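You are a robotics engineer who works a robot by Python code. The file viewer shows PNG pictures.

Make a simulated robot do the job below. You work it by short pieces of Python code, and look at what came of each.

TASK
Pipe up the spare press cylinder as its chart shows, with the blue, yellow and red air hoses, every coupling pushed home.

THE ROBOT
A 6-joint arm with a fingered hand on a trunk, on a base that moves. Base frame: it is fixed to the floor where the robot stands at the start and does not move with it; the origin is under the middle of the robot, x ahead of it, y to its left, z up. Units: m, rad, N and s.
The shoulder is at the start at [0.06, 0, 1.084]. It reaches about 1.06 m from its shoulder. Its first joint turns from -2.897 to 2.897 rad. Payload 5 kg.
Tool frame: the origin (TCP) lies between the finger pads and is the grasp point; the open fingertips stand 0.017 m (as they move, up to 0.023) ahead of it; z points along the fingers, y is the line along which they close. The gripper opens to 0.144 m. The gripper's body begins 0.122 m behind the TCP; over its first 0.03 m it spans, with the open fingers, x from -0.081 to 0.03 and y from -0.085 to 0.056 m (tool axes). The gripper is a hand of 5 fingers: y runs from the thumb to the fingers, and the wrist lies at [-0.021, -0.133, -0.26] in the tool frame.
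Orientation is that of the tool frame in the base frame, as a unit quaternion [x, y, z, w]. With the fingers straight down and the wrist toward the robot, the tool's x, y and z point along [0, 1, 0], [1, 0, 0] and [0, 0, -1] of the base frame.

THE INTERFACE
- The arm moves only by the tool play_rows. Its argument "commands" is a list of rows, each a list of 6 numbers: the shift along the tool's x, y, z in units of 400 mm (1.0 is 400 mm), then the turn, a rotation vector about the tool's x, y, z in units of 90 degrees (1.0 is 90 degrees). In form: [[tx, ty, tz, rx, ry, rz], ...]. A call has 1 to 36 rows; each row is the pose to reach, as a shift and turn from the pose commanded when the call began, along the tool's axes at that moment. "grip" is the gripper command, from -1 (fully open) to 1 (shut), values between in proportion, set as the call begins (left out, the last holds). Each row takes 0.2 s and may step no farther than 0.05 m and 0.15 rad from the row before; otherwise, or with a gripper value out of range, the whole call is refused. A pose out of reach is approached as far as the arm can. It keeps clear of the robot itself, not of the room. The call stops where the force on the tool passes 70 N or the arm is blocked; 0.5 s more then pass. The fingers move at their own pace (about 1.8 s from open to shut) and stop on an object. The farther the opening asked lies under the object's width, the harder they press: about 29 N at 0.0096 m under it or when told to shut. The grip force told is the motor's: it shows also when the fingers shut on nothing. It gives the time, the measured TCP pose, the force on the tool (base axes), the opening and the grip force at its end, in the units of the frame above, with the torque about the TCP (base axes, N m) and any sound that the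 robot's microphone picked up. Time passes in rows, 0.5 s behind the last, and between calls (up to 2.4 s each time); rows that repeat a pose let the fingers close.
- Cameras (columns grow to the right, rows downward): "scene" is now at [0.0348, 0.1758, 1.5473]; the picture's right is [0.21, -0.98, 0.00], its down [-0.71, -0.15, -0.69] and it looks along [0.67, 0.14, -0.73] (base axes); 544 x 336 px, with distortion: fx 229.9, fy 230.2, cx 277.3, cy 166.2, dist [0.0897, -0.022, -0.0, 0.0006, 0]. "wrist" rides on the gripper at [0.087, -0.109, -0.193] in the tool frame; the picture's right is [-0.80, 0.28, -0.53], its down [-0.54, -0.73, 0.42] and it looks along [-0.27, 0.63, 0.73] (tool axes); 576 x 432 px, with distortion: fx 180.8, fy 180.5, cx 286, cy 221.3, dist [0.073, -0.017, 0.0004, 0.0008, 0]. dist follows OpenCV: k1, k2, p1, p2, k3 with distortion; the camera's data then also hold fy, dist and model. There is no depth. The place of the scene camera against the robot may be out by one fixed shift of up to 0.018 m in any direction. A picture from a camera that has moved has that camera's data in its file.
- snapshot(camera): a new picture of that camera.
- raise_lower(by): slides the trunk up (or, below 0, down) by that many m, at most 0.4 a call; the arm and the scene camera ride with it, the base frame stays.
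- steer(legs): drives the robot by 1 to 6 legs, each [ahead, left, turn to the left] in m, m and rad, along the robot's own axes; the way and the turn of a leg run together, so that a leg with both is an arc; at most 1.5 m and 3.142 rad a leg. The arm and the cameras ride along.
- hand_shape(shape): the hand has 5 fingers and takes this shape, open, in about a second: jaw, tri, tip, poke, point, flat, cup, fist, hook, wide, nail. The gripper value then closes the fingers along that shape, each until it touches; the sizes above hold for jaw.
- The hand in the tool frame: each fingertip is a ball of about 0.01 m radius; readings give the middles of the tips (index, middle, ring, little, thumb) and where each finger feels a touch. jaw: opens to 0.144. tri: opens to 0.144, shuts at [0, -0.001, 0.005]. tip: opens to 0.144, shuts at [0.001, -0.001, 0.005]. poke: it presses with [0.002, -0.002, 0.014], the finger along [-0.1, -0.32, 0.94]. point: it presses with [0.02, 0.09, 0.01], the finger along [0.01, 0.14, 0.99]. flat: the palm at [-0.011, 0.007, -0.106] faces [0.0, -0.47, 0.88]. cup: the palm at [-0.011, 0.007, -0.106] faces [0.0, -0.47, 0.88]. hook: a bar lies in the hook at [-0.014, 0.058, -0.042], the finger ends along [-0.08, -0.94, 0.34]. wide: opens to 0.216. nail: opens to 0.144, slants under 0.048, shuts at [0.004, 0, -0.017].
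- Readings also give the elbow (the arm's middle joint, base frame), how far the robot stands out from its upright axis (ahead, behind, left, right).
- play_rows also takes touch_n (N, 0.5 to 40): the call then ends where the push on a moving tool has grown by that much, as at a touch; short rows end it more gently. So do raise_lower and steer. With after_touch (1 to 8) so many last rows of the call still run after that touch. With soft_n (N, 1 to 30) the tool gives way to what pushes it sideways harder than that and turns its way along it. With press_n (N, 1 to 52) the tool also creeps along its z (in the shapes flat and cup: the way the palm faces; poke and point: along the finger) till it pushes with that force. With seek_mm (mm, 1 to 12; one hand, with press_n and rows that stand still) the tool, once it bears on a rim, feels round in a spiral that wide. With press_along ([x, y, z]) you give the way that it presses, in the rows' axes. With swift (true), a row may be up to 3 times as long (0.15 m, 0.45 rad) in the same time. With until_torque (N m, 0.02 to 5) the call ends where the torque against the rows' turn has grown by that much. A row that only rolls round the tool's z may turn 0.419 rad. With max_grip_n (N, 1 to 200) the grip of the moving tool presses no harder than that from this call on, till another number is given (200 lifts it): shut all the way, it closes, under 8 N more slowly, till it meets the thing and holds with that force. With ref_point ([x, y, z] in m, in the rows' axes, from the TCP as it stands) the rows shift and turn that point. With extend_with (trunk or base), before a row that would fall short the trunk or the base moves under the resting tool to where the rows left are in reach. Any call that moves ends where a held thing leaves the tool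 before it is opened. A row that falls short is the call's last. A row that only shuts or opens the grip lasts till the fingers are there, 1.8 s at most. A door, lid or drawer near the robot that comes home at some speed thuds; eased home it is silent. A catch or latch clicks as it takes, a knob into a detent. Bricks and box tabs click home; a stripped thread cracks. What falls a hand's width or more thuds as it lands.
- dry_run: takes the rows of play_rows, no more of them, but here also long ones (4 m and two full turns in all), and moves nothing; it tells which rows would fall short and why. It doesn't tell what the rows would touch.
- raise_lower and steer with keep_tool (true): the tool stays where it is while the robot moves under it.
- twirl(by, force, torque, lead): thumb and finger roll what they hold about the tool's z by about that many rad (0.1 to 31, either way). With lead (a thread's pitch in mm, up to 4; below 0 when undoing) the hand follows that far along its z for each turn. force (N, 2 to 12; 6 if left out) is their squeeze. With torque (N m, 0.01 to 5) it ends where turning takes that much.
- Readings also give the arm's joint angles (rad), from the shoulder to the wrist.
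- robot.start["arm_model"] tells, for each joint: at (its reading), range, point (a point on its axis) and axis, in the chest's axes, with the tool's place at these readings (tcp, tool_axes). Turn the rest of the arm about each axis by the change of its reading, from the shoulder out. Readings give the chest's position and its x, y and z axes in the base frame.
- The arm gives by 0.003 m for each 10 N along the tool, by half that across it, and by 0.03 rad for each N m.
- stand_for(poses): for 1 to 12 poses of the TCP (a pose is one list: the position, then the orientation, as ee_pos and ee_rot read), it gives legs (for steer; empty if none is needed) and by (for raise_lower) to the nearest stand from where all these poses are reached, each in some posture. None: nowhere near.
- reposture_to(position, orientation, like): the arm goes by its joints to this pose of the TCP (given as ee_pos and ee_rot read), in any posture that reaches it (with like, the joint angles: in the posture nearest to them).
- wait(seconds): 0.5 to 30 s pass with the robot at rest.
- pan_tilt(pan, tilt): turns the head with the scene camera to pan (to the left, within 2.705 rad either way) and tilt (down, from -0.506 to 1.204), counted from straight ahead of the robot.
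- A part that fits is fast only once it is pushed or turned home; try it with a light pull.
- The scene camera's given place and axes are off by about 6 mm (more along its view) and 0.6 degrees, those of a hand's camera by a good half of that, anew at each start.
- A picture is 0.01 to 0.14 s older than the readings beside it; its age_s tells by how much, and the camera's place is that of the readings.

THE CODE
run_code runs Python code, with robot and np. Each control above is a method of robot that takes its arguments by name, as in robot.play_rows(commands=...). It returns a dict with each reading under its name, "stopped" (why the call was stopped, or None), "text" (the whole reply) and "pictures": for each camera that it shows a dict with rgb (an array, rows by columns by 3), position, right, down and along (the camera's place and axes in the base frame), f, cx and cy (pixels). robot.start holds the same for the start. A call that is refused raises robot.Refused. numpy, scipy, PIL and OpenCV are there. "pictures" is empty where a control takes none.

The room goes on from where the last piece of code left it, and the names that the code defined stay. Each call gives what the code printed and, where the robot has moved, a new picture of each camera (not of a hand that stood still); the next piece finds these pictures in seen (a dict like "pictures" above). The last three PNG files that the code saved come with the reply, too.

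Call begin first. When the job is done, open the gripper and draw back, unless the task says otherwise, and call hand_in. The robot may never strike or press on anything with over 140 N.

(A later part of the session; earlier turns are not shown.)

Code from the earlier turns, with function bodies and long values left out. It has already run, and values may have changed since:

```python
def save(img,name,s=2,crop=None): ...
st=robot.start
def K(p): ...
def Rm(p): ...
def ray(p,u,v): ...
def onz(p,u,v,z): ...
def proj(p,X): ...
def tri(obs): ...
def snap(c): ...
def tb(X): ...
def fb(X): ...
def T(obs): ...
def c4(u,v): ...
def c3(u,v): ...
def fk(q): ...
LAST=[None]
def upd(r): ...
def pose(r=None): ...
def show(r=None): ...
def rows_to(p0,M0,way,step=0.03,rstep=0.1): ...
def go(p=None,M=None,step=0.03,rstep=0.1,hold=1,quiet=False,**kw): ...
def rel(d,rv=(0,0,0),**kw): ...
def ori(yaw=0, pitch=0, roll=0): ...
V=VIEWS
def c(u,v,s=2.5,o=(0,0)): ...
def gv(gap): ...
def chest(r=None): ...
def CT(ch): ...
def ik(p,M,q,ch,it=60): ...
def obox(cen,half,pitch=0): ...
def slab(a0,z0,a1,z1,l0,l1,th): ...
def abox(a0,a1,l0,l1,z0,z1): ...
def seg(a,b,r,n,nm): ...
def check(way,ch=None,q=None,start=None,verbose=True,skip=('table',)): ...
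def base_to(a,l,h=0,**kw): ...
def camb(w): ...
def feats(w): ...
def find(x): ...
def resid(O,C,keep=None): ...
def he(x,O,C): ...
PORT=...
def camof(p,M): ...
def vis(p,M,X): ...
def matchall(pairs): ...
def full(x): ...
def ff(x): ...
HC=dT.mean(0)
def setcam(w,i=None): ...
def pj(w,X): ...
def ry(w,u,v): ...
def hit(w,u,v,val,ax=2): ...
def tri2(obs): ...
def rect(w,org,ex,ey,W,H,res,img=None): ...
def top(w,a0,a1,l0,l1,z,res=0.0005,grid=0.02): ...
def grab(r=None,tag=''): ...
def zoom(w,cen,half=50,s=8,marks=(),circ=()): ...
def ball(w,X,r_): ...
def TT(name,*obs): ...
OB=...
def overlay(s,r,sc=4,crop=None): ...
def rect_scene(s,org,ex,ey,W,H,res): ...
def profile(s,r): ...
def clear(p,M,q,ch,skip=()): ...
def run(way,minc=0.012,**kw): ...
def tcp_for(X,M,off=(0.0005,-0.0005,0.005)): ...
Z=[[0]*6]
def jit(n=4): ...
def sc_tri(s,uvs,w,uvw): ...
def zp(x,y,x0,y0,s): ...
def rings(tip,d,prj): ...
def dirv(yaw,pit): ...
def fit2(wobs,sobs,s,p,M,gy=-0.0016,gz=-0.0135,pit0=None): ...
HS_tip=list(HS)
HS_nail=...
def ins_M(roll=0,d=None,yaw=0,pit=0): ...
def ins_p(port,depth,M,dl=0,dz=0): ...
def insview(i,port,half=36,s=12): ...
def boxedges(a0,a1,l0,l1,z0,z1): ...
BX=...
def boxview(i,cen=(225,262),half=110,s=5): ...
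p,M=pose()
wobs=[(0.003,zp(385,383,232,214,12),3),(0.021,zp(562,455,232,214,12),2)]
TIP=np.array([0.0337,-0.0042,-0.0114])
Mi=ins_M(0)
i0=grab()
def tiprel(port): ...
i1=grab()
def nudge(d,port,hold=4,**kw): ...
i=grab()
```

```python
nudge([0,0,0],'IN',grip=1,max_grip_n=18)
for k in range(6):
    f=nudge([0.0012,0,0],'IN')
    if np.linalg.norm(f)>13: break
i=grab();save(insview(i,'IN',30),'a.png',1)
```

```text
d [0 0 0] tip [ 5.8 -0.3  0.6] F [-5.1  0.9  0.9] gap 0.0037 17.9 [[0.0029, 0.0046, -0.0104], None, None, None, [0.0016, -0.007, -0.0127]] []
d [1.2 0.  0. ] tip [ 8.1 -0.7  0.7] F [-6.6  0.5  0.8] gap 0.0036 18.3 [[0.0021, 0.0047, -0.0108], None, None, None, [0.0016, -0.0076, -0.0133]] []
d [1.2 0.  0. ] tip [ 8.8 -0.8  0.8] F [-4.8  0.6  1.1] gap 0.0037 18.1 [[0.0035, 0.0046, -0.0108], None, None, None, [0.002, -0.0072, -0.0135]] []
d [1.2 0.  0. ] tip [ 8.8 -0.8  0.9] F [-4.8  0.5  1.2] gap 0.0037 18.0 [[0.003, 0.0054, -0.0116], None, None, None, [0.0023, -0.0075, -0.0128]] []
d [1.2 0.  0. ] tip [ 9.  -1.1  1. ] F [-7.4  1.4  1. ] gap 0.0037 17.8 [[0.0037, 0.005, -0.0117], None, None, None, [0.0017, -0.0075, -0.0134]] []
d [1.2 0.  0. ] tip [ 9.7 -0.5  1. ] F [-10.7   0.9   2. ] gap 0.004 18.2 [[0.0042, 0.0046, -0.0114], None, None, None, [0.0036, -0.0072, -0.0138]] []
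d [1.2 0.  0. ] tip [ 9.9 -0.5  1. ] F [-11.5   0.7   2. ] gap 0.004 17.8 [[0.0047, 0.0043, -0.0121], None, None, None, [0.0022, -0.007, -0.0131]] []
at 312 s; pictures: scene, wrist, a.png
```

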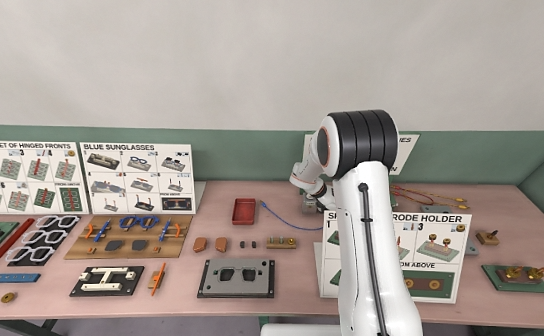

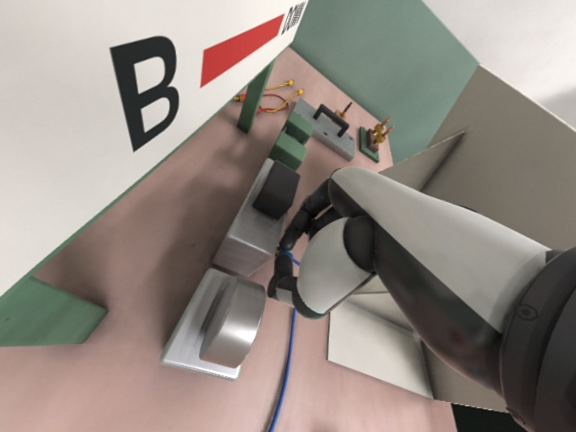

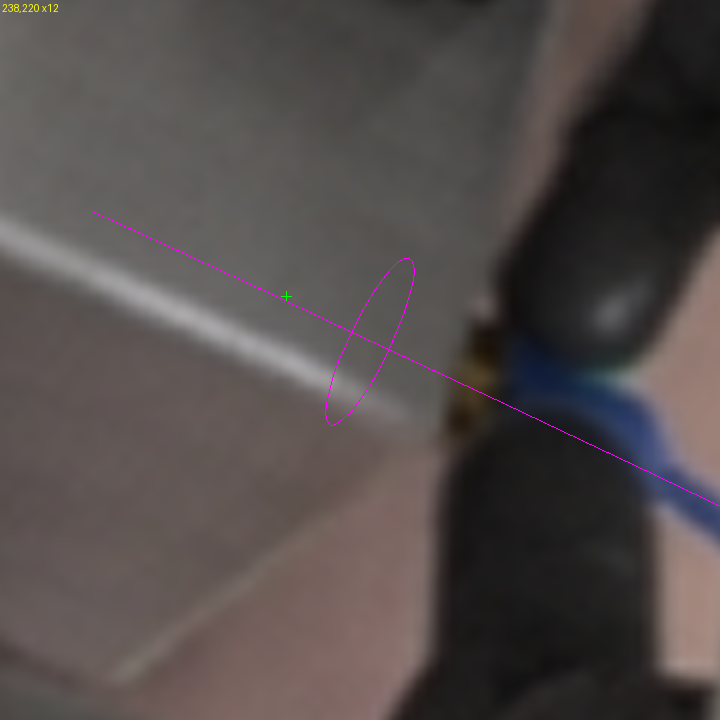

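```python
KNOWN=set(st.keys())|{'mean force','touch','joints allow a turn about the tool\'s z of'}
def extra(r): return [ln for ln in r['text'].split('\n') if ln.split(':')[0] not in KNOWN]
def nudge(d,port,hold=4,**kw):
    r=rel(d,step=0.001,hold=hold,quiet=True,**kw)
    mf=tb(r['mean force']) if 'mean force' in r else tb(r['wrist_force'])
    print('d',np.array(d)*1000,'tip',(tiprel(port)*1000).round(1),'F',mf.round(1),'Tq',tb(r['ft_torque']).round(2),'gap',r['finger_gap'],r['finger_force'],[None if t is None else list(np.round(np.array(t)*1000).astype(int).tolist()) for t in r.get('touch',[])],extra(r));return mf
nudge([0,0,0.0004],'IN',grip=1,max_grip_n=26)
for k in range(6):
    f=nudge([0.001,0,0],'IN')
    if np.linalg.norm(f)>18 or extra(LAST[0]): break
i=grab();save(insview(i,'IN',30),'a.png',1)
```

```text
d [0.  0.  0.4] tip [12.1  0.7  2.3] F [-7.9  2.4  2.9] Tq [-0.05 -0.21  0.13] gap 0.0037 25.5 [[1, 4, -11], None, None, None, [1, -8, -12]] []
d [1. 0. 0.] tip [12.2  0.5  2.1] F [-9.2  3.2  3.5] Tq [-0.05 -0.18  0.1 ] gap 0.0039 25.9 [[2, 4, -10], None, None, None, [0, -8, -12]] []
d [1. 0. 0.] tip [12.2  0.5  2.1] F [-9.5  3.5  3.6] Tq [-0.01 -0.2   0.1 ] gap 0.0039 25.5 [[1, 4, -10], None, None, None, [1, -9, -12]] []
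d [1. 0. 0.] tip [13.1  0.9  1.3] F [-11.3   3.1   3.5] Tq [-0.02 -0.23  0.16] gap 0.0039 26.2 [[1, 4, -11], None, None, None, [1, -8, -11]] []
d [1. 0. 0.] tip [13.5  1.   1.2] F [-13.5   3.6   4.1] Tq [-0.01 -0.27  0.12] gap 0.0039 26.3 [[1, 4, -10], None, None, None, [1, -8, -11]] []
d [1. 0. 0.] tip [14.   1.1  1.3] F [-15.9   3.7   4.3] Tq [-0.03 -0.26  0.11] gap 0.004 26.2 [[1, 5, -10], None, None, None, [2, -9, -12]] []
d [1. 0. 0.] tip [14.2  1.1  1.3] F [-16.9   2.2   4.2] Tq [-0.03 -0.3   0.08] gap 0.004 25.8 [[0, 4, -10], None, None, None, [1, -7, -12]] []
at 320 s; pictures: scene, wrist, a.png
```

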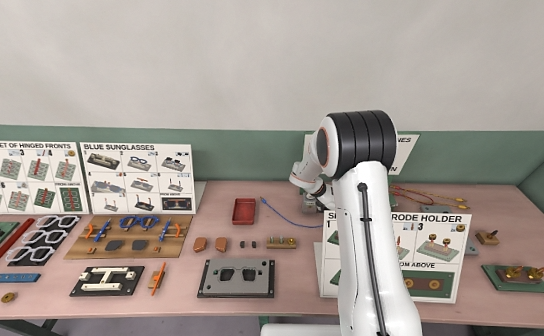

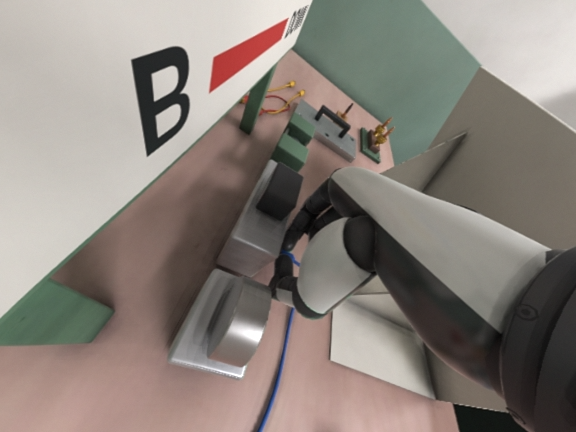

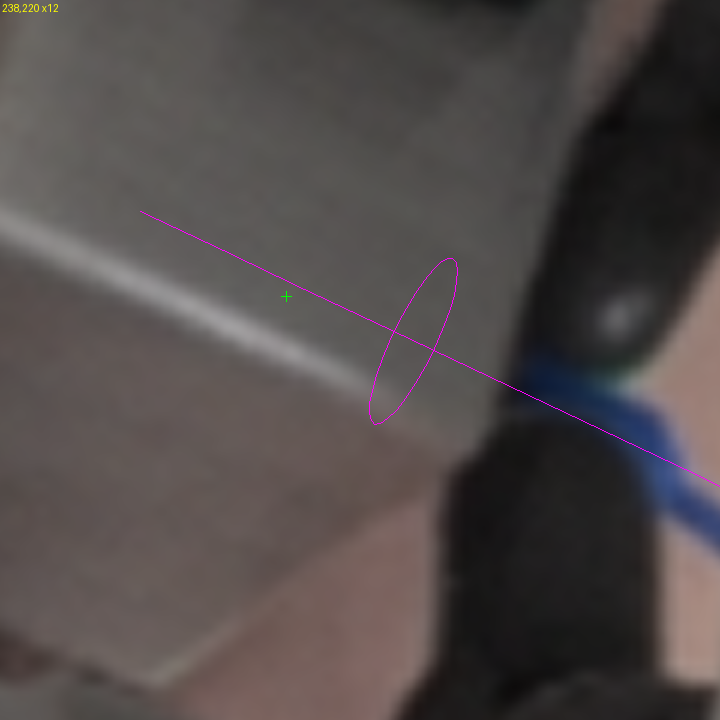

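```python
for k in range(8):
    f=nudge([-0.0015,0,0],'IN',max_grip_n=18,grip=1)
    if f[0]>-2: break
r=upd(robot.play_rows(commands=Z*5,grip=gv(0.024)));show();i0=grab()
rel([-0.02,0,0.0],step=0.004);i1=grab()
run([([0.845,0.06,0.90],ori(-90,5))],step=0.01,minc=0.01);i2=grab()
save(np.hstack([insview(i0,'IN',25),insview(i1,'IN',25)]),'a.png',1)
save(top(V[i2],0.83,0.91,0.08,0.17,0.8505,0.0001,0.005),'b.png',1)
```

```text
d [-1.5  0.   0. ] tip [17.3 -0.   2.3] F [-7.7  0.7  3.1] Tq [-0.01 -0.16  0.03] gap 0.0038 17.9 [[3, 4, -10], None, None, None, [1, -7, -13]] []
d [-1.5  0.   0. ] tip [17.  -0.1  2.3] F [-5.9  0.1  2.7] Tq [ 0.02 -0.08 -0.05] gap 0.0038 17.8 [[5, 5, -10], None, None, None, [2, -6, -11]] []
d [-1.5  0.   0. ] tip [16.9 -0.2  2.3] F [-3.4 -0.3  2.3] Tq [ 0.02 -0.06 -0.04] gap 0.0038 17.4 [[4, 5, -11], None, None, None, [2, -7, -11]] []
d [-1.5  0.   0. ] tip [15.1  0.3  1.9] F [ 2.  -1.5  2.2] Tq [ 0.02 -0.01  0.01] gap 0.0038 17.7 [[4, 5, -11], None, None, None, [2, -6, -11]] []
t 327.0 p [0.8731 0.1205 0.8371] x [ 0.994 -0.063  0.086] y [-0.063 -0.998 -0.002] F [ 1.1 -0.6 -0.1] Tq [ 0.01 -0.01 -0.01] gap 0.0245 0.1 q [-0.12  0.7   0.    1.87 -1.18  1.02  2.23]  
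t 328.5 p [0.8536 0.1218 0.8374] x [ 0.994 -0.062  0.088] y [-0.062 -0.998 -0.002] F [ 0.1 -1.2  0.4] Tq [ 0.01  0.04 -0.02] gap 0.0245 0.0 q [-0.12  0.66  0.    1.94 -1.2   0.99  2.27]  
t 331.3 p [0.8451 0.0604 0.9003] x [ 0.996 -0.005  0.087] y [-0.005 -1.     0.003] F [-0.7  0.4 -0.2] Tq [ 0.01  0.05 -0.01] gap 0.0245 0.0 q [ 0.    0.49  0.    2.03 -1.22  0.96  2.11]
at 331 s; pictures: scene, wrist, a.png, b.png
```

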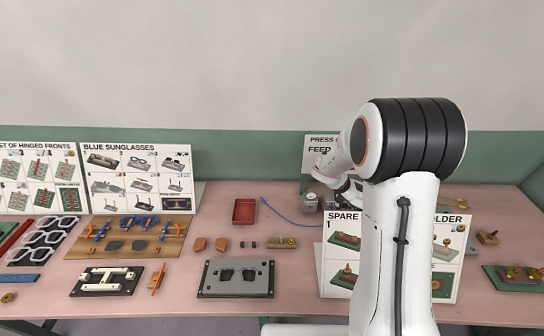

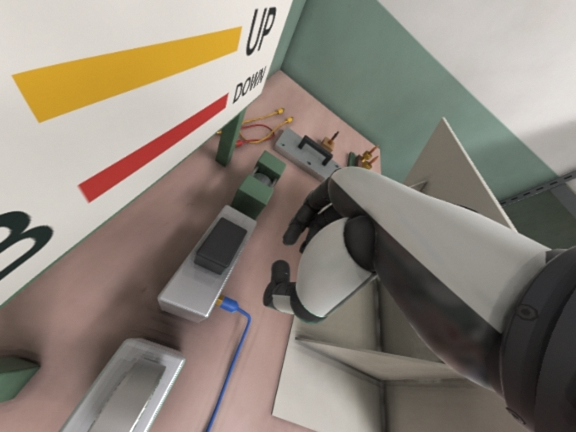

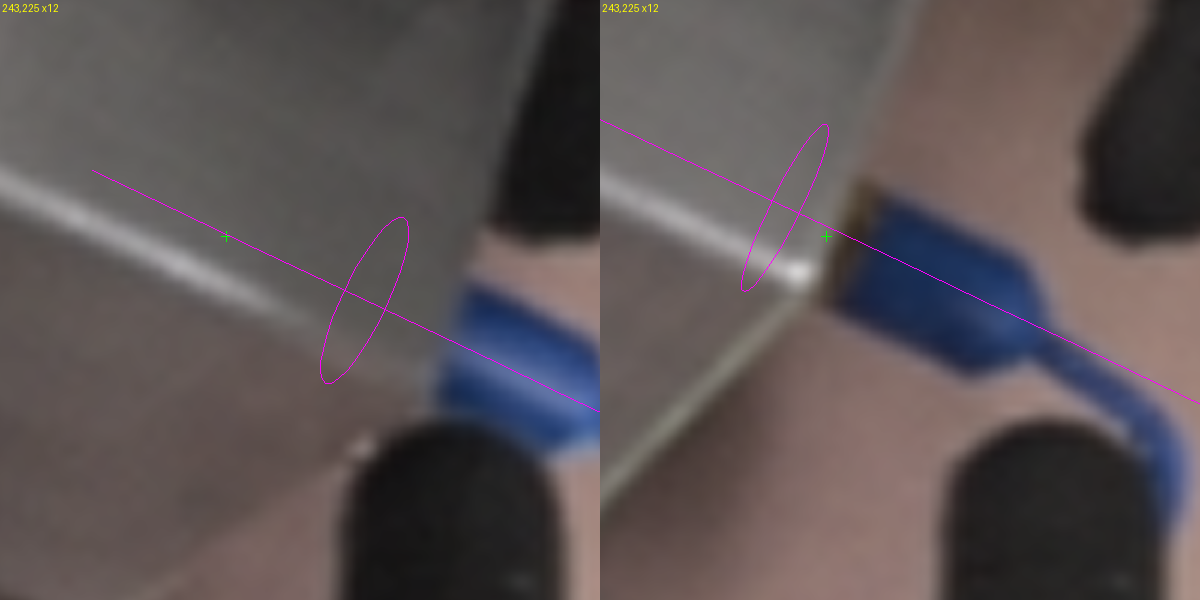

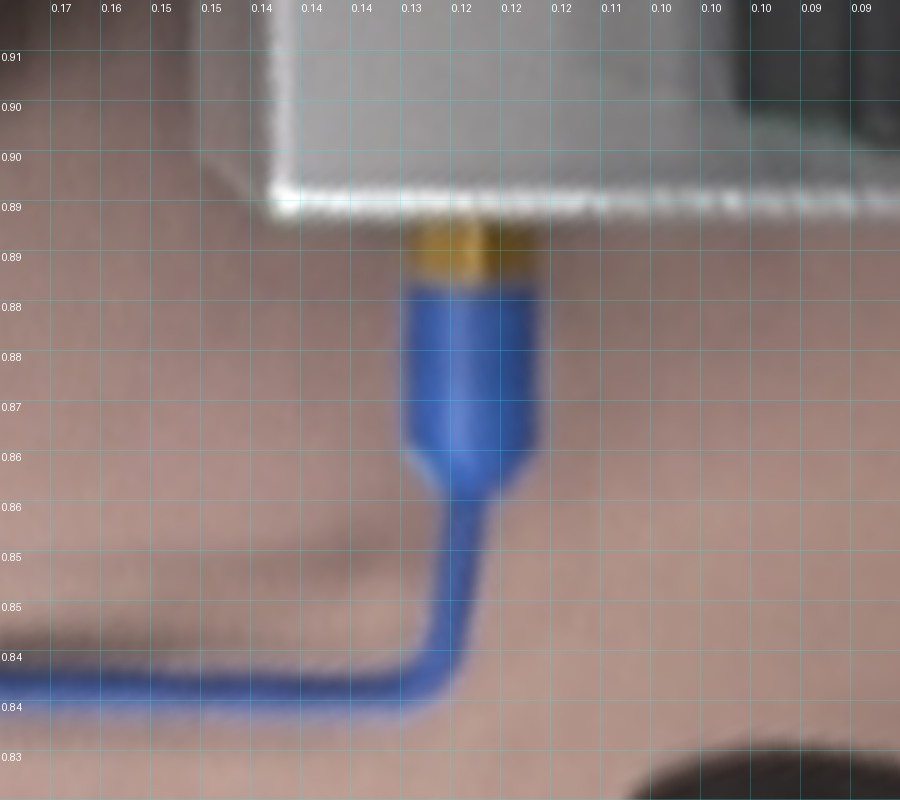

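```python
def lookport(port,ca=0.886,dl=0.0,z=0.865,yaw=-70,pit=0):
    M=ori(yaw,pit);o=M@HC;p=np.array([ca-o[0],PORT[port][1]+dl-o[1],z]);return p,M
p,M=lookport('IN',z=0.85)
run([(p+[0,0,0.04],M),(p,M)],step=0.01,hold=3);i=grab();print(V[i]['o'])
def plugview(i,port,res=0.0001):
    P=PORT[port];return top(V[i],0.85,0.905,P[1]-0.0225,P[1]+0.0225,0.8505,res,0.005)
save(np.hstack([plugview(i,'IN'),plugview(i2,'IN')]),'a.png',1.5)
```

```text
NOT RUN
[ 0.8454 -0.0077  0.89  ] err 0.000 q [ 0.19  0.48  0.    2.07 -1.39  0.68  1.91] min|q6| 0.68 worst [(0.027, 'cyl', 'index'), (0.031, 'el', 'palm')] end [(0.027, 'cyl', 'index'), (0.031, 'el', 'palm')]
[ 0.8454 -0.0077  0.85  ] err 0.000 q [ 0.19  0.58  0.    2.05 -1.5   0.65  2.06] min|q6| 0.65 worst [(0.009, 'el', 'wrist'), (0.01, 'cyl', 'index')] end [(0.009, 'el', 'wrist'), (0.01, 'cyl', 'index')]
Traceback (most recent call last):
  File "code45", line 5, in <module>
    run([(p+[0,0,0.04],M),(p,M)],step=0.01,hold=3);i=grab();print(V[i]['o'])
    ~~~^^^^^^^^^^^^^^^^^^^^^^^^^^^^^^^^^^^^^^^^^^^
  File "code23", line 19, in run
    print('NOT RUN');check(way);raise RuntimeError('plan')
                                ^^^^^^^^^^^^^^^^^^^^^^^^^^
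RuntimeError: plan
at 331 s; pictures: none, as the robot has not moved
```

```python
p,M=lookport('IN',z=0.88,dl=0.02)
run([(p+[0,0,0.02],M),(p,M)],step=0.01,hold=3);i=grab();print(V[i]['o'])
def plugview(i,port,res=0.0001):
    P=PORT[port];return top(V[i],0.85,0.905,P[1]-0.0225,P[1]+0.0225,0.8505,res,0.005)
save(np.hstack([plugview(i,'IN'),plugview(i2,'IN')]),'a.png',1.5)
```

```text
t 334.1 p [0.8464 0.0135 0.8794] x [0.94  0.342 0.01 ] y [ 0.342 -0.94  -0.001] F [-0.   0.4  0. ] Tq [-0.01  0.01 -0.02] gap 0.0245 0.0 q [ 0.14  0.49  0.    2.08 -1.41  0.69  1.98]  
[0.8856 0.1439 1.0743]
at 334 s; pictures: scene, wrist, a.png
```

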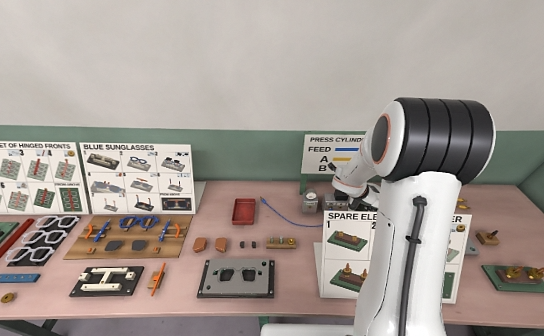

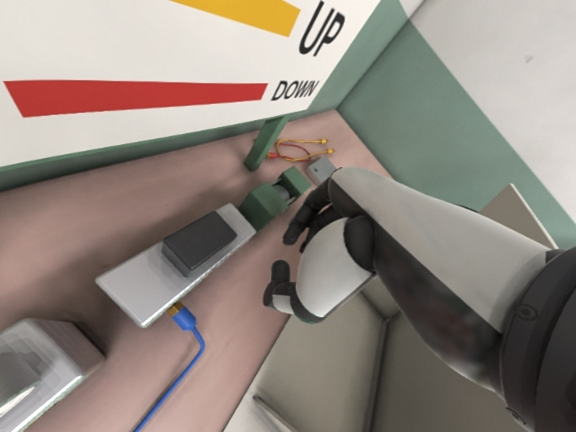

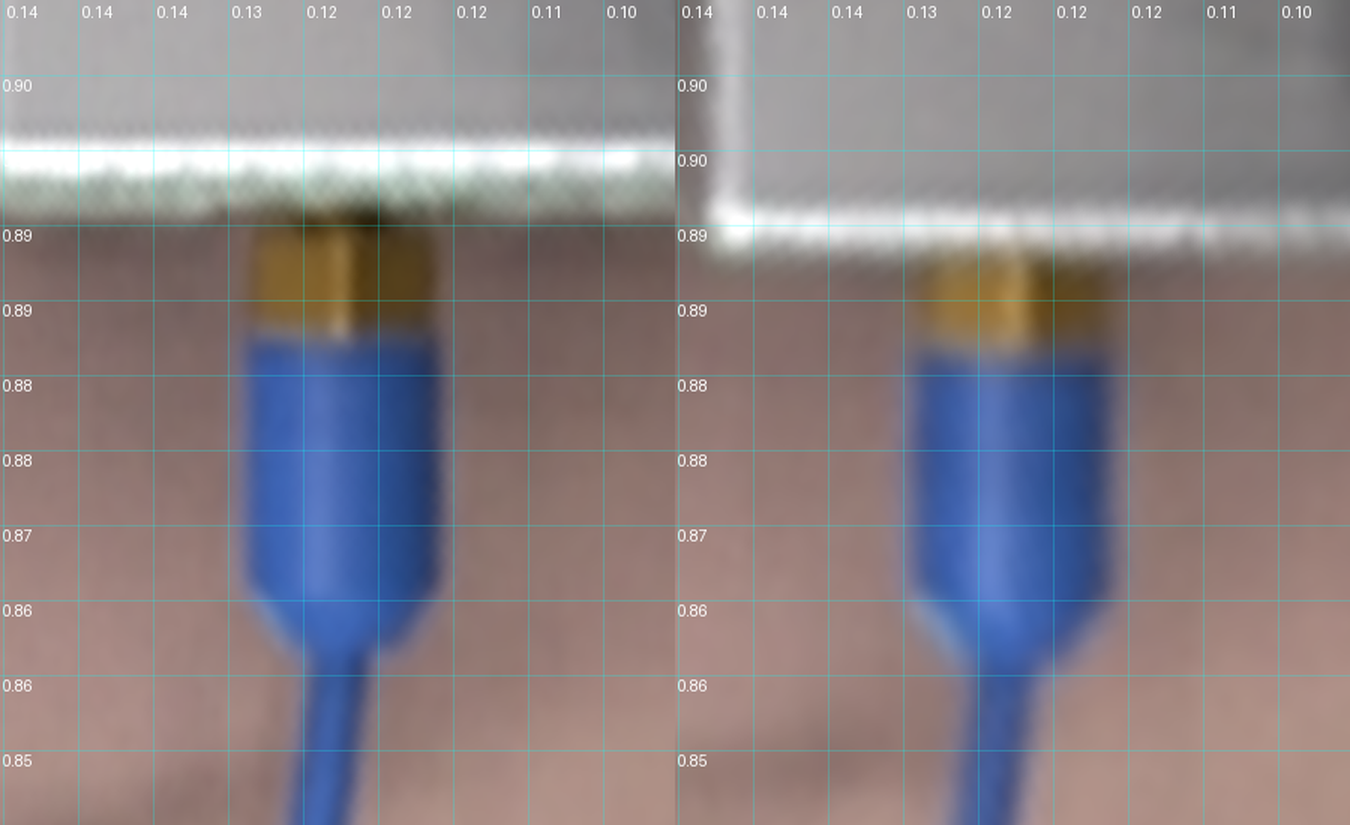

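```python
PC=np.array([0.004,-0.0015,-0.016])
def pinch_pose(port,a,roll=0,pit=5,dl=0,dz=0):
    M=ori(-90,pit,roll);return np.array([a,PORT[port][1]+dl,PORT[port][2]+dz])-M@PC,M
p,M=pinch_pose('IN',0.854)
run([(p+[0,-0.03,0.05],M),(p+[0,0,0.035],M),(p,M)],step=0.008,hold=3);i0=grab()
r=upd(robot.play_rows(commands=Z*6,grip=gv(0.003),max_grip_n=20));show();i1=grab()
save(np.hstack([insview(i0,'IN',30),insview(i1,'IN',30)]),'a.png',1)
```

```text
t 340.2 p [0.8504 0.1195 0.8336] x [ 0.996 -0.     0.089] y [-0.    -1.    -0.003] F [0.1 0.1 0.7] Tq [-0.04  0.02 -0.02] gap 0.0245 0.1 q [-0.12  0.65  0.    1.98 -1.24  0.94  2.3 ]  
t 342.4 p [0.8505 0.1197 0.8337] x [ 0.996 -0.     0.089] y [-0.    -1.    -0.001] F [0.6 0.5 0.8] Tq [ 0.01  0.01 -0.01] gap 0.0038 0.1 q [-0.12  0.65  0.    1.98 -1.24  0.94  2.3 ]
at 343 s; pictures: scene, wrist, a.png
```

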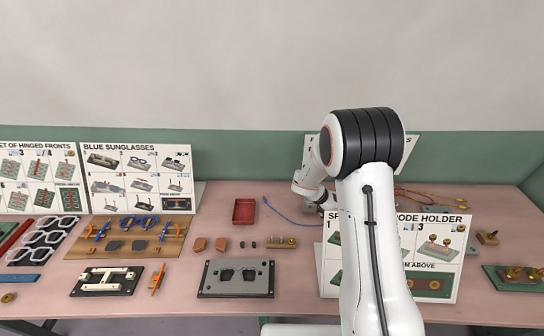

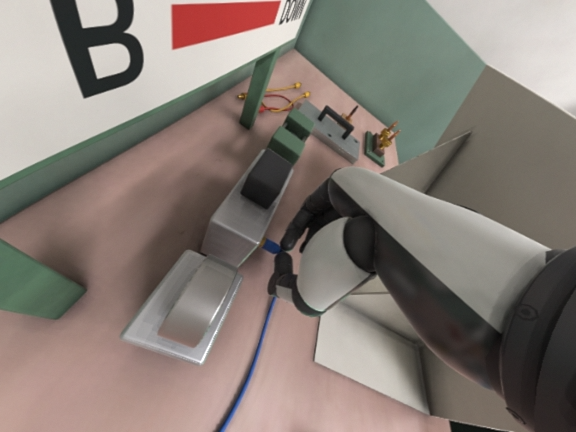

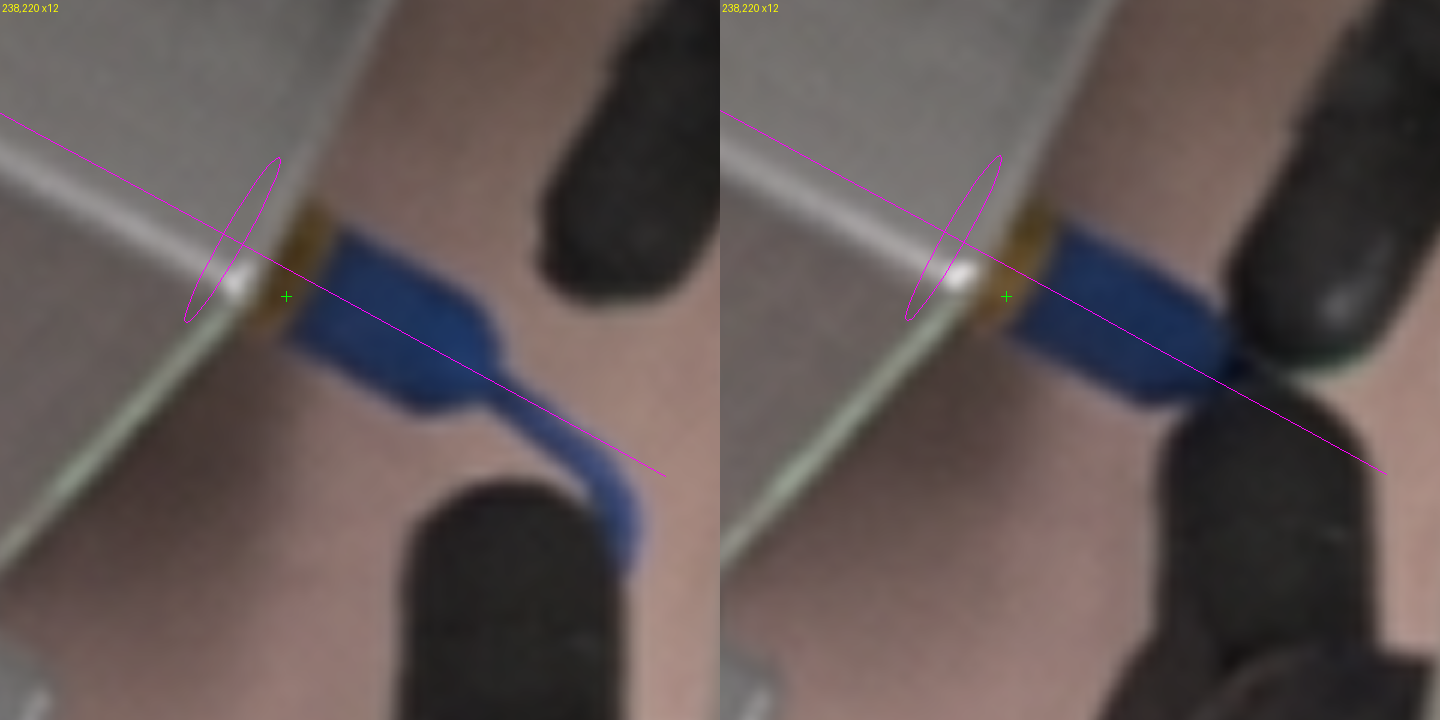

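```python
nudge([0,0.001,0],'IN');ids=[grab()]
for k in range(12):
    f=nudge([0.002,0,0],'IN',hold=3);ids.append(grab())
    if np.linalg.norm(f)>21 or extra(LAST[0]): break
def strip(ids,port):
    P=PORT[port];return np.hstack([top(V[i],0.84,0.9,P[1]-0.0125,P[1]+0.0125,0.8505,0.00012,0.005) for i in ids])
save(strip(ids[-7:],'IN'),'a.png',1)
```

```text
d [0. 1. 0.] tip [-7.2  2.7 -2.1] F [ 0.6  0.5 -0.1] Tq [-0.02  0.02 -0.01] gap 0.0046 0.1 [] []
d [2. 0. 0.] tip [-6.5  2.7 -1.6] F [-0.9  0.5 -0.2] Tq [-0.02  0.01  0.02] gap 0.0042 0.0 [] []
d [2. 0. 0.] tip [-3.4  2.5 -2.5] F [-1.7  1.   0.2] Tq [ 0.01 -0.03 -0.01] gap 0.0044 0.1 [None, None, None, None, [10, -5, -16]] []
d [2. 0. 0.] tip [-3.3  1.4 -2.5] F [-3.1  0.8  0.3] Tq [ 0.01 -0.11 -0.01] gap 0.0036 0.1 [[10, 5, -14], None, None, None, [9, -5, -16]] []
d [2. 0. 0.] tip [-1.2  2.1 -2.5] F [-4.9  0.4  0.5] Tq [-0.01 -0.08  0.01] gap 0.0035 0.0 [[9, 4, -14], None, None, None, [8, -6, -16]] []
d [2. 0. 0.] tip [-1.3  2.4 -3. ] F [-7.9  1.9  0.9] Tq [-0.05 -0.11  0.05] gap 0.0038 0.0 [[10, 5, -14], None, None, None, [9, -6, -16]] []
d [2. 0. 0.] tip [-0.   2.7 -4.1] F [-11.8   1.    1.1] Tq [ 0.02 -0.21  0.04] gap 0.0045 0.1 [[8, 6, -15], None, None, None, [8, -6, -16]] ['heard: snap']
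at 352 s; pictures: scene, wrist, a.png
```

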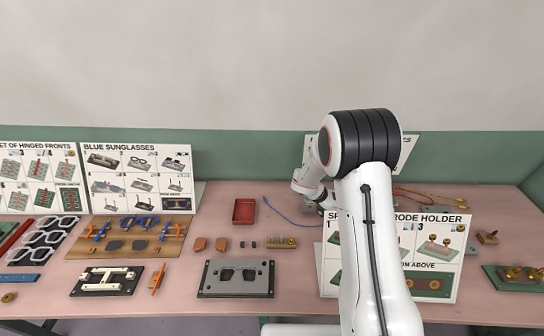

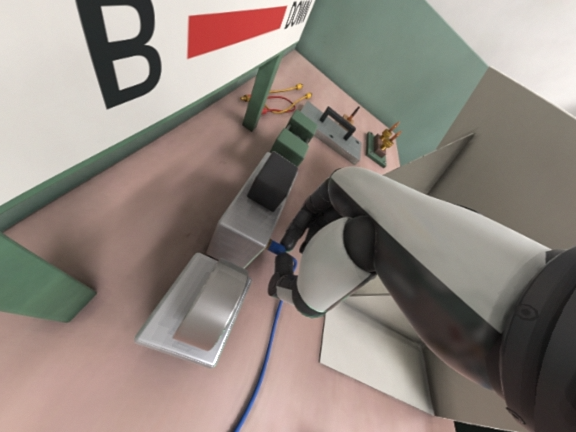

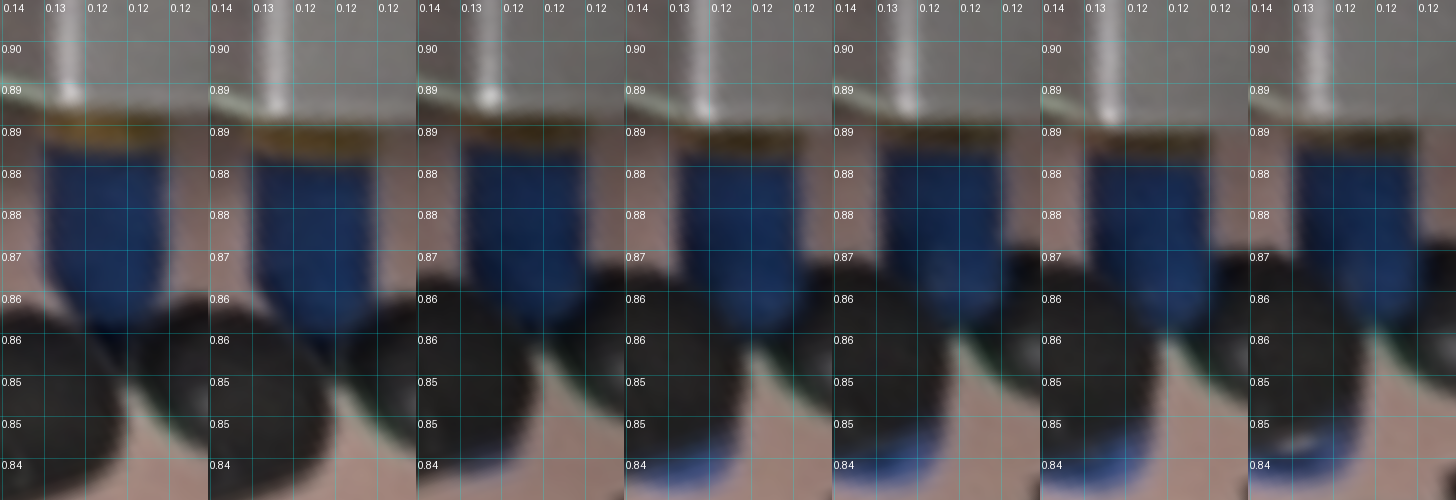

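```python
nudge([0.0015,0,0],'IN',hold=3)
rel([-0.012,0,0],step=0.003)
r=upd(robot.play_rows(commands=Z*4,grip=gv(0.024)));print(extra(r))
rel([0,0,0.04],step=0.008)
iprev=[k for k in range(len(V)) if abs(V[k]['o'][0]-0.8856)<1e-4 and abs(V[k]['o'][1]-0.1439)<1e-4][0]
p,M=lookport('IN',z=0.88,dl=0.02)
run([(p+[0,0,0.02],M),(p,M)],step=0.01,hold=3);i=grab();print(V[i]['o'])
save(np.hstack([plugview(iprev,'IN'),plugview(i,'IN')]),'a.png',1.5)
```

```text
d [1.5 0.  0. ] tip [-0.2  2.  -3.4] F [-14.5   2.1   1.5] Tq [-0.   -0.25  0.06] gap 0.0028 0.1 [[9, 6, -15], None, None, None, [9, -6, -17]] []
t 354.5 p [0.8531 0.1219 0.8332] x [0.996 0.003 0.089] y [ 0.004 -1.    -0.001] F [ 1.9  1.9 -0.2] Tq [-0.06  0.03  0.02] gap 0.004 0.0 q [-0.12  0.66  0.    1.97 -1.24  0.94  2.29]  
   > touch: [[0.0099, 0.0035, -0.0151], -, -, -, [0.0113, -0.0039, -0.0168]]
[]
t 357.2 p [0.8508 0.1204 0.8735] x [0.996 0.002 0.088] y [ 0.002 -1.     0.001] F [ 0.2 -0.7  0.2] Tq [ 0.01 -0.05  0.01] gap 0.0237 0.0 q [-0.12  0.56  0.    1.99 -1.2   0.99  2.19]  
t 361.6 p [0.8456 0.0113 0.8792] x [0.941 0.338 0.   ] y [ 0.338 -0.941 -0.004] F [ 1.  -0.4 -0.7] Tq [0.01 0.   0.01] gap 0.0237 0.1 q [ 0.15  0.5   0.    2.08 -1.4   0.7   1.96]  
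[0.8864 0.1416 1.0736]
at 362 s; pictures: scene, wrist, a.png
```

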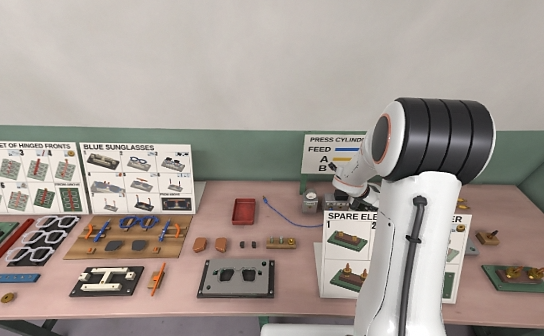

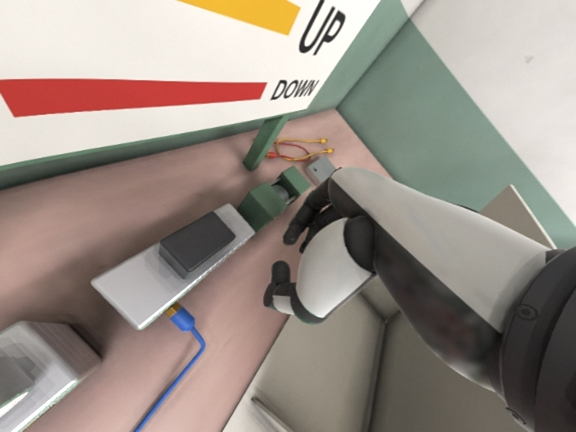

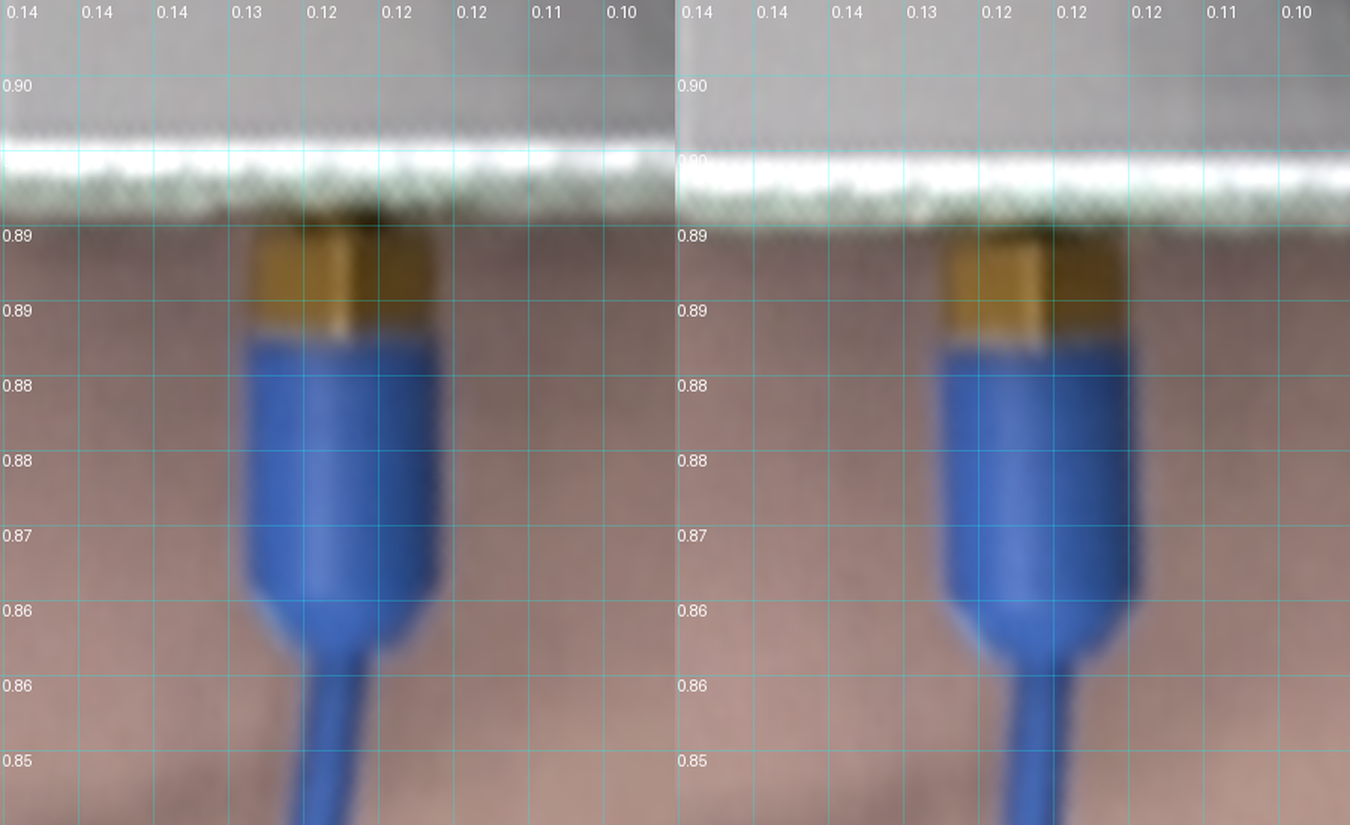

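```python
run([([0.85,0.05,0.95],ori(-80,3)),([0.86,0.25,1.0],ori(-80,3)),([0.89,0.33,0.98],ori(-50,3))],step=0.02,hold=2);i=grab()
save(top(V[i],0.78,1.0,0.22,0.5,0.8065,0.00025,0.01),'a.png',1)
```

```text
t 368.2 p [0.8881 0.33   0.9766] x [0.761 0.646 0.05 ] y [ 0.647 -0.762  0.002] F [ 0.  -0.1 -0.9] Tq [-0.    0.03 -0.04] gap 0.0237 0.1 q [-0.44  0.39  0.    1.93 -1.16  0.96  1.71]
at 368 s; pictures: scene, wrist, a.png
```

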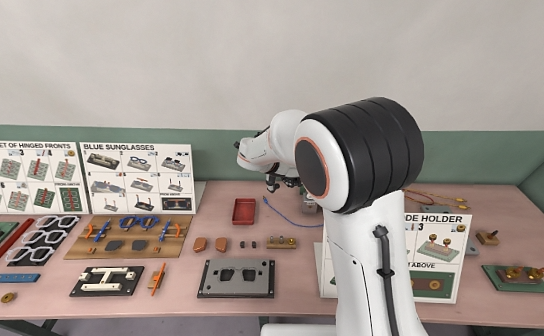

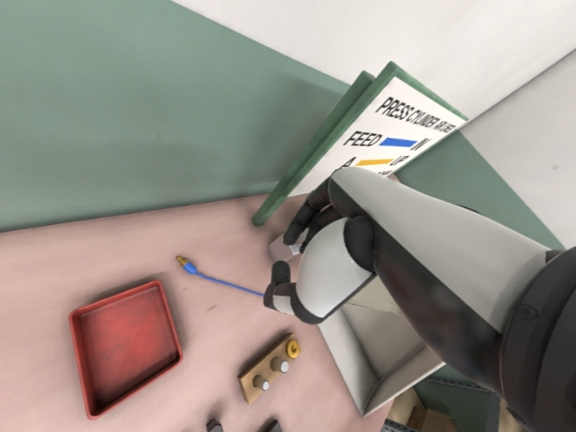

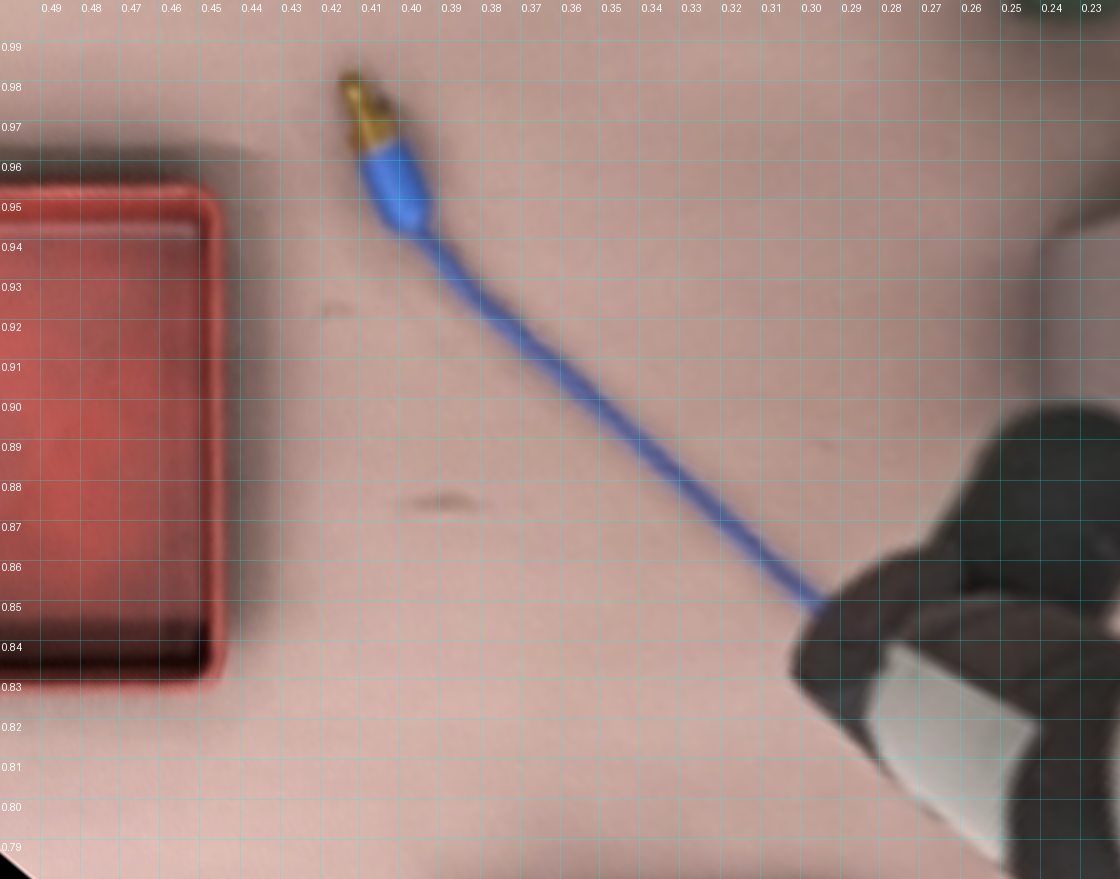

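```python
OB['tray']=abox(0.828,0.955,0.444,0.54,0.79,0.826)
def plug_from(i,tip_px,rear_px,a1,l1,res):
    t=np.array([a1-tip_px[1]*res,l1-tip_px[0]*res]);r_=np.array([a1-rear_px[1]*res,l1-rear_px[0]*res]);d=t-r_;L=np.linalg.norm(d);d/=L
    cen=(t+r_)/2-d*0.0095;ang=np.degrees(np.arctan2(d[1],d[0]));print('len',L,'grip at',cen,'ang',ang);return np.array([*cen,0.8065]),ang
X,ang=plug_from(i,(347,72),(410,234),1.0,0.5,0.00025)
r=upd(robot.hand_shape(shape='tip'));HS=HS_tip
r=upd(robot.play_rows(commands=Z*4,grip=gv(0.02)))
M=ori(ang-90,5,0);pg=tcp_for(X,M,(0.001,-0.0005,0.0107))
run([(pg+[0,0,0.08],M),(pg+[0,0,0.025],M)],step=0.015,hold=3,minc=0.008);i=grab();check([(pg,M)])
save(top(V[i],0.91,1.0,0.36,0.46,0.8065,0.000125,0.01),'a.png',1)
```

```text
len 0.04345471781061292 grip at [0.9529 0.4019] ang 21.2505055071333
t 376.1 p [0.9499 0.4003 0.8411] x [0.928 0.362 0.086] y [ 0.364 -0.932 -0.002] F [ 0.4 -0.3 -0.7] Tq [ 0.05  0.01 -0.01] gap 0.019 0.0 q [-0.52  0.89  0.    1.47 -1.12  1.16  1.97]  
[0.9513 0.4008 0.8171] err 0.000 q [-0.53  0.96  0.    1.43 -1.13  1.15  2.  ] min|q6| 1.15 worst [(0.003, 'tray', 'thumb'), (0.089, 'wall', 'cam')] end [(0.003, 'tray', 'thumb'), (0.089, 'wall', 'cam')]
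at 376 s; pictures: scene, wrist, a.png
```

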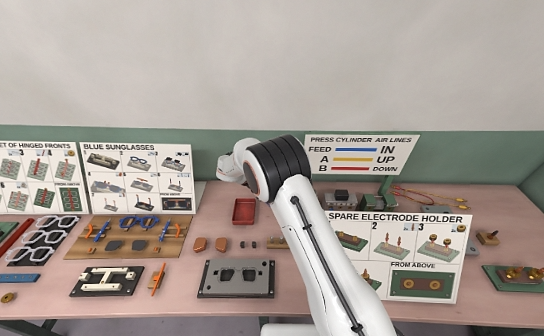

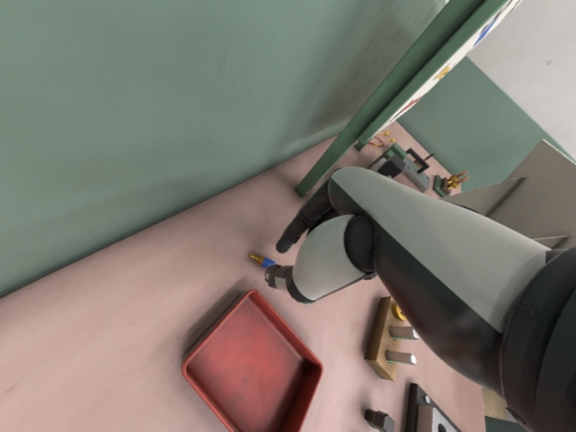

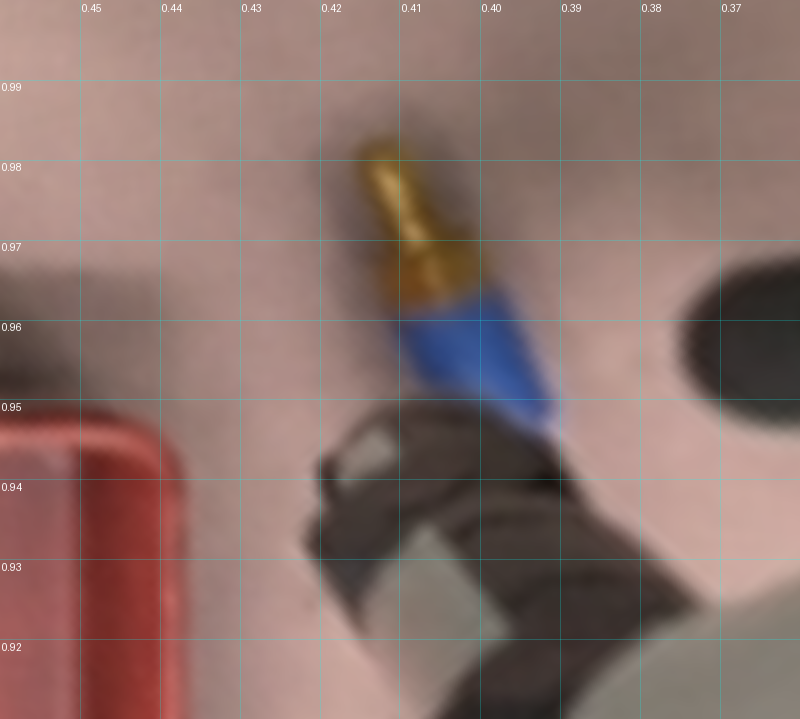

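```python
r=go(pg+[0,-0.002,-0.003],M,step=0.002,hold=0,touch_n=2)
p,_=pose()
if p[2]<0.822:
    r=upd(robot.play_rows(commands=Z*3,press_n=2.5));show()
    r=upd(robot.play_rows(commands=Z*8,press_n=2.5,grip=1,max_grip_n=5));show()
    r=rel([0,0,0.006],step=0.003);i0=grab()
    if r['finger_gap']>0.002:
        go([0.905,0.352,0.825],ori(-50,5),step=0.008,rstep=0.05)
        p,_=pose();r=go([p[0],p[1],0.814],step=0.002,hold=0,touch_n=2)
        r=upd(robot.play_rows(commands=Z*4,grip=gv(0.024)));show()
        rel([0,0,0.06],step=0.015)
        r=upd(robot.hand_shape(shape='nail'));HS=HS_nail;r=upd(robot.play_rows(commands=Z*4,grip=gv(0.024)));i=grab()
        save(top(V[i],0.85,0.97,0.3,0.46,0.8065,0.00016,0.01),'a.png',1)
```

```text
t 379.6 p [0.9508 0.3971 0.8176] x [0.928 0.362 0.086] y [ 0.364 -0.932 -0.002] F [-0.8  0.3  1.2] Tq [ 0.01 -0.01 -0.01] gap 0.0201 0.1 q [-0.52  0.94  0.    1.45 -1.13  1.13  2.01] STOP stopped in row 14: the force on the tool changed by as much as was asked; the commanded pose now lies on the row's line, as far along as the tool got
   > touch: [[0.0053, 0.0216, 0.0183], -, -, -, [-0.0018, -0.0256, 0.018]]
t 380.5 p [0.9508 0.3976 0.8178] x [0.929 0.359 0.09 ] y [ 0.361 -0.933  0.   ] F [-0.6 -0.6  2.6] Tq [ 0.01 -0.02  0.03] gap 0.0194 0.0 q [-0.52  0.94  0.    1.45 -1.13  1.14  2.01]  
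   > touch: [[0.0044, 0.0232, 0.019], -, -, -, -]
t 382.9 p [0.9501 0.3982 0.8175] x [0.928 0.362 0.089] y [ 0.364 -0.932 -0.002] F [ 1.  -0.8  2.5] Tq [-0.02 -0.06  0.02] gap 0.0032 4.8 q [-0.52  0.94  0.    1.45 -1.13  1.13  2.01]  
   > touch: [[0.0007, 0.0063, 0.0102], -, -, -, [0.001, -0.0068, 0.0078]]
t 383.9 p [0.9501 0.3984 0.8239] x [0.929 0.359 0.086] y [ 0.361 -0.933 -0.002] F [-0.2 -0.2  0. ] Tq [-0.01 -0.01  0.  ] gap 0.0028 5.4 q [-0.52  0.93  0.    1.46 -1.13  1.14  2.  ]  
   > touch: [[0.0, 0.0059, 0.0096], -, -, -, [0.0004, -0.0077, 0.0089]]
t 386.3 p [0.9046 0.352  0.8231] x [0.766 0.637 0.088] y [ 0.64  -0.769 -0.002] F [-0.4 -0.   0.1] Tq [-0.02 -0.02  0.  ] gap 0.0028 4.7 q [-0.46  0.73  0.    1.86 -1.37  0.78  2.17]  
   > touch: [[0.0003, 0.0059, 0.0092], -, -, -, [0.0007, -0.007, 0.0095]]
t 387.9 p [0.906  0.352  0.8185] x [0.766 0.637 0.088] y [ 0.64  -0.769 -0.002] F [-0.4  0.5  0.7] Tq [ 0.03  0.   -0.02] gap 0.0028 5.3 q [-0.46  0.74  0.    1.86 -1.38  0.77  2.18] STOP stopped in row 5: the force on the tool changed by as much as was asked; the commanded pose now lies on the row's line, as far along as the tool got
   > touch: [[-0.0002, 0.0054, 0.0096], -, -, -, [0.0009, -0.0073, 0.0089]]
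t 389.9 p [0.9059 0.3519 0.8183] x [0.766 0.637 0.088] y [ 0.64  -0.769 -0.002] F [-0.3 -0.4 -1. ] Tq [0.03 0.   0.02] gap 0.0239 0.1 q [-0.46  0.74  0.    1.86 -1.38  0.77  2.18]  
t 391.2 p [0.9046 0.352  0.8783] x [0.766 0.637 0.088] y [ 0.64  -0.769 -0.002] F [-1.3 -0.6  0. ] Tq [0.03 0.01 0.01] gap 0.0239 0.0 q [-0.46  0.61  0.    1.89 -1.28  0.83  2.02]
at 395 s; pictures: scene, wrist, a.png
```

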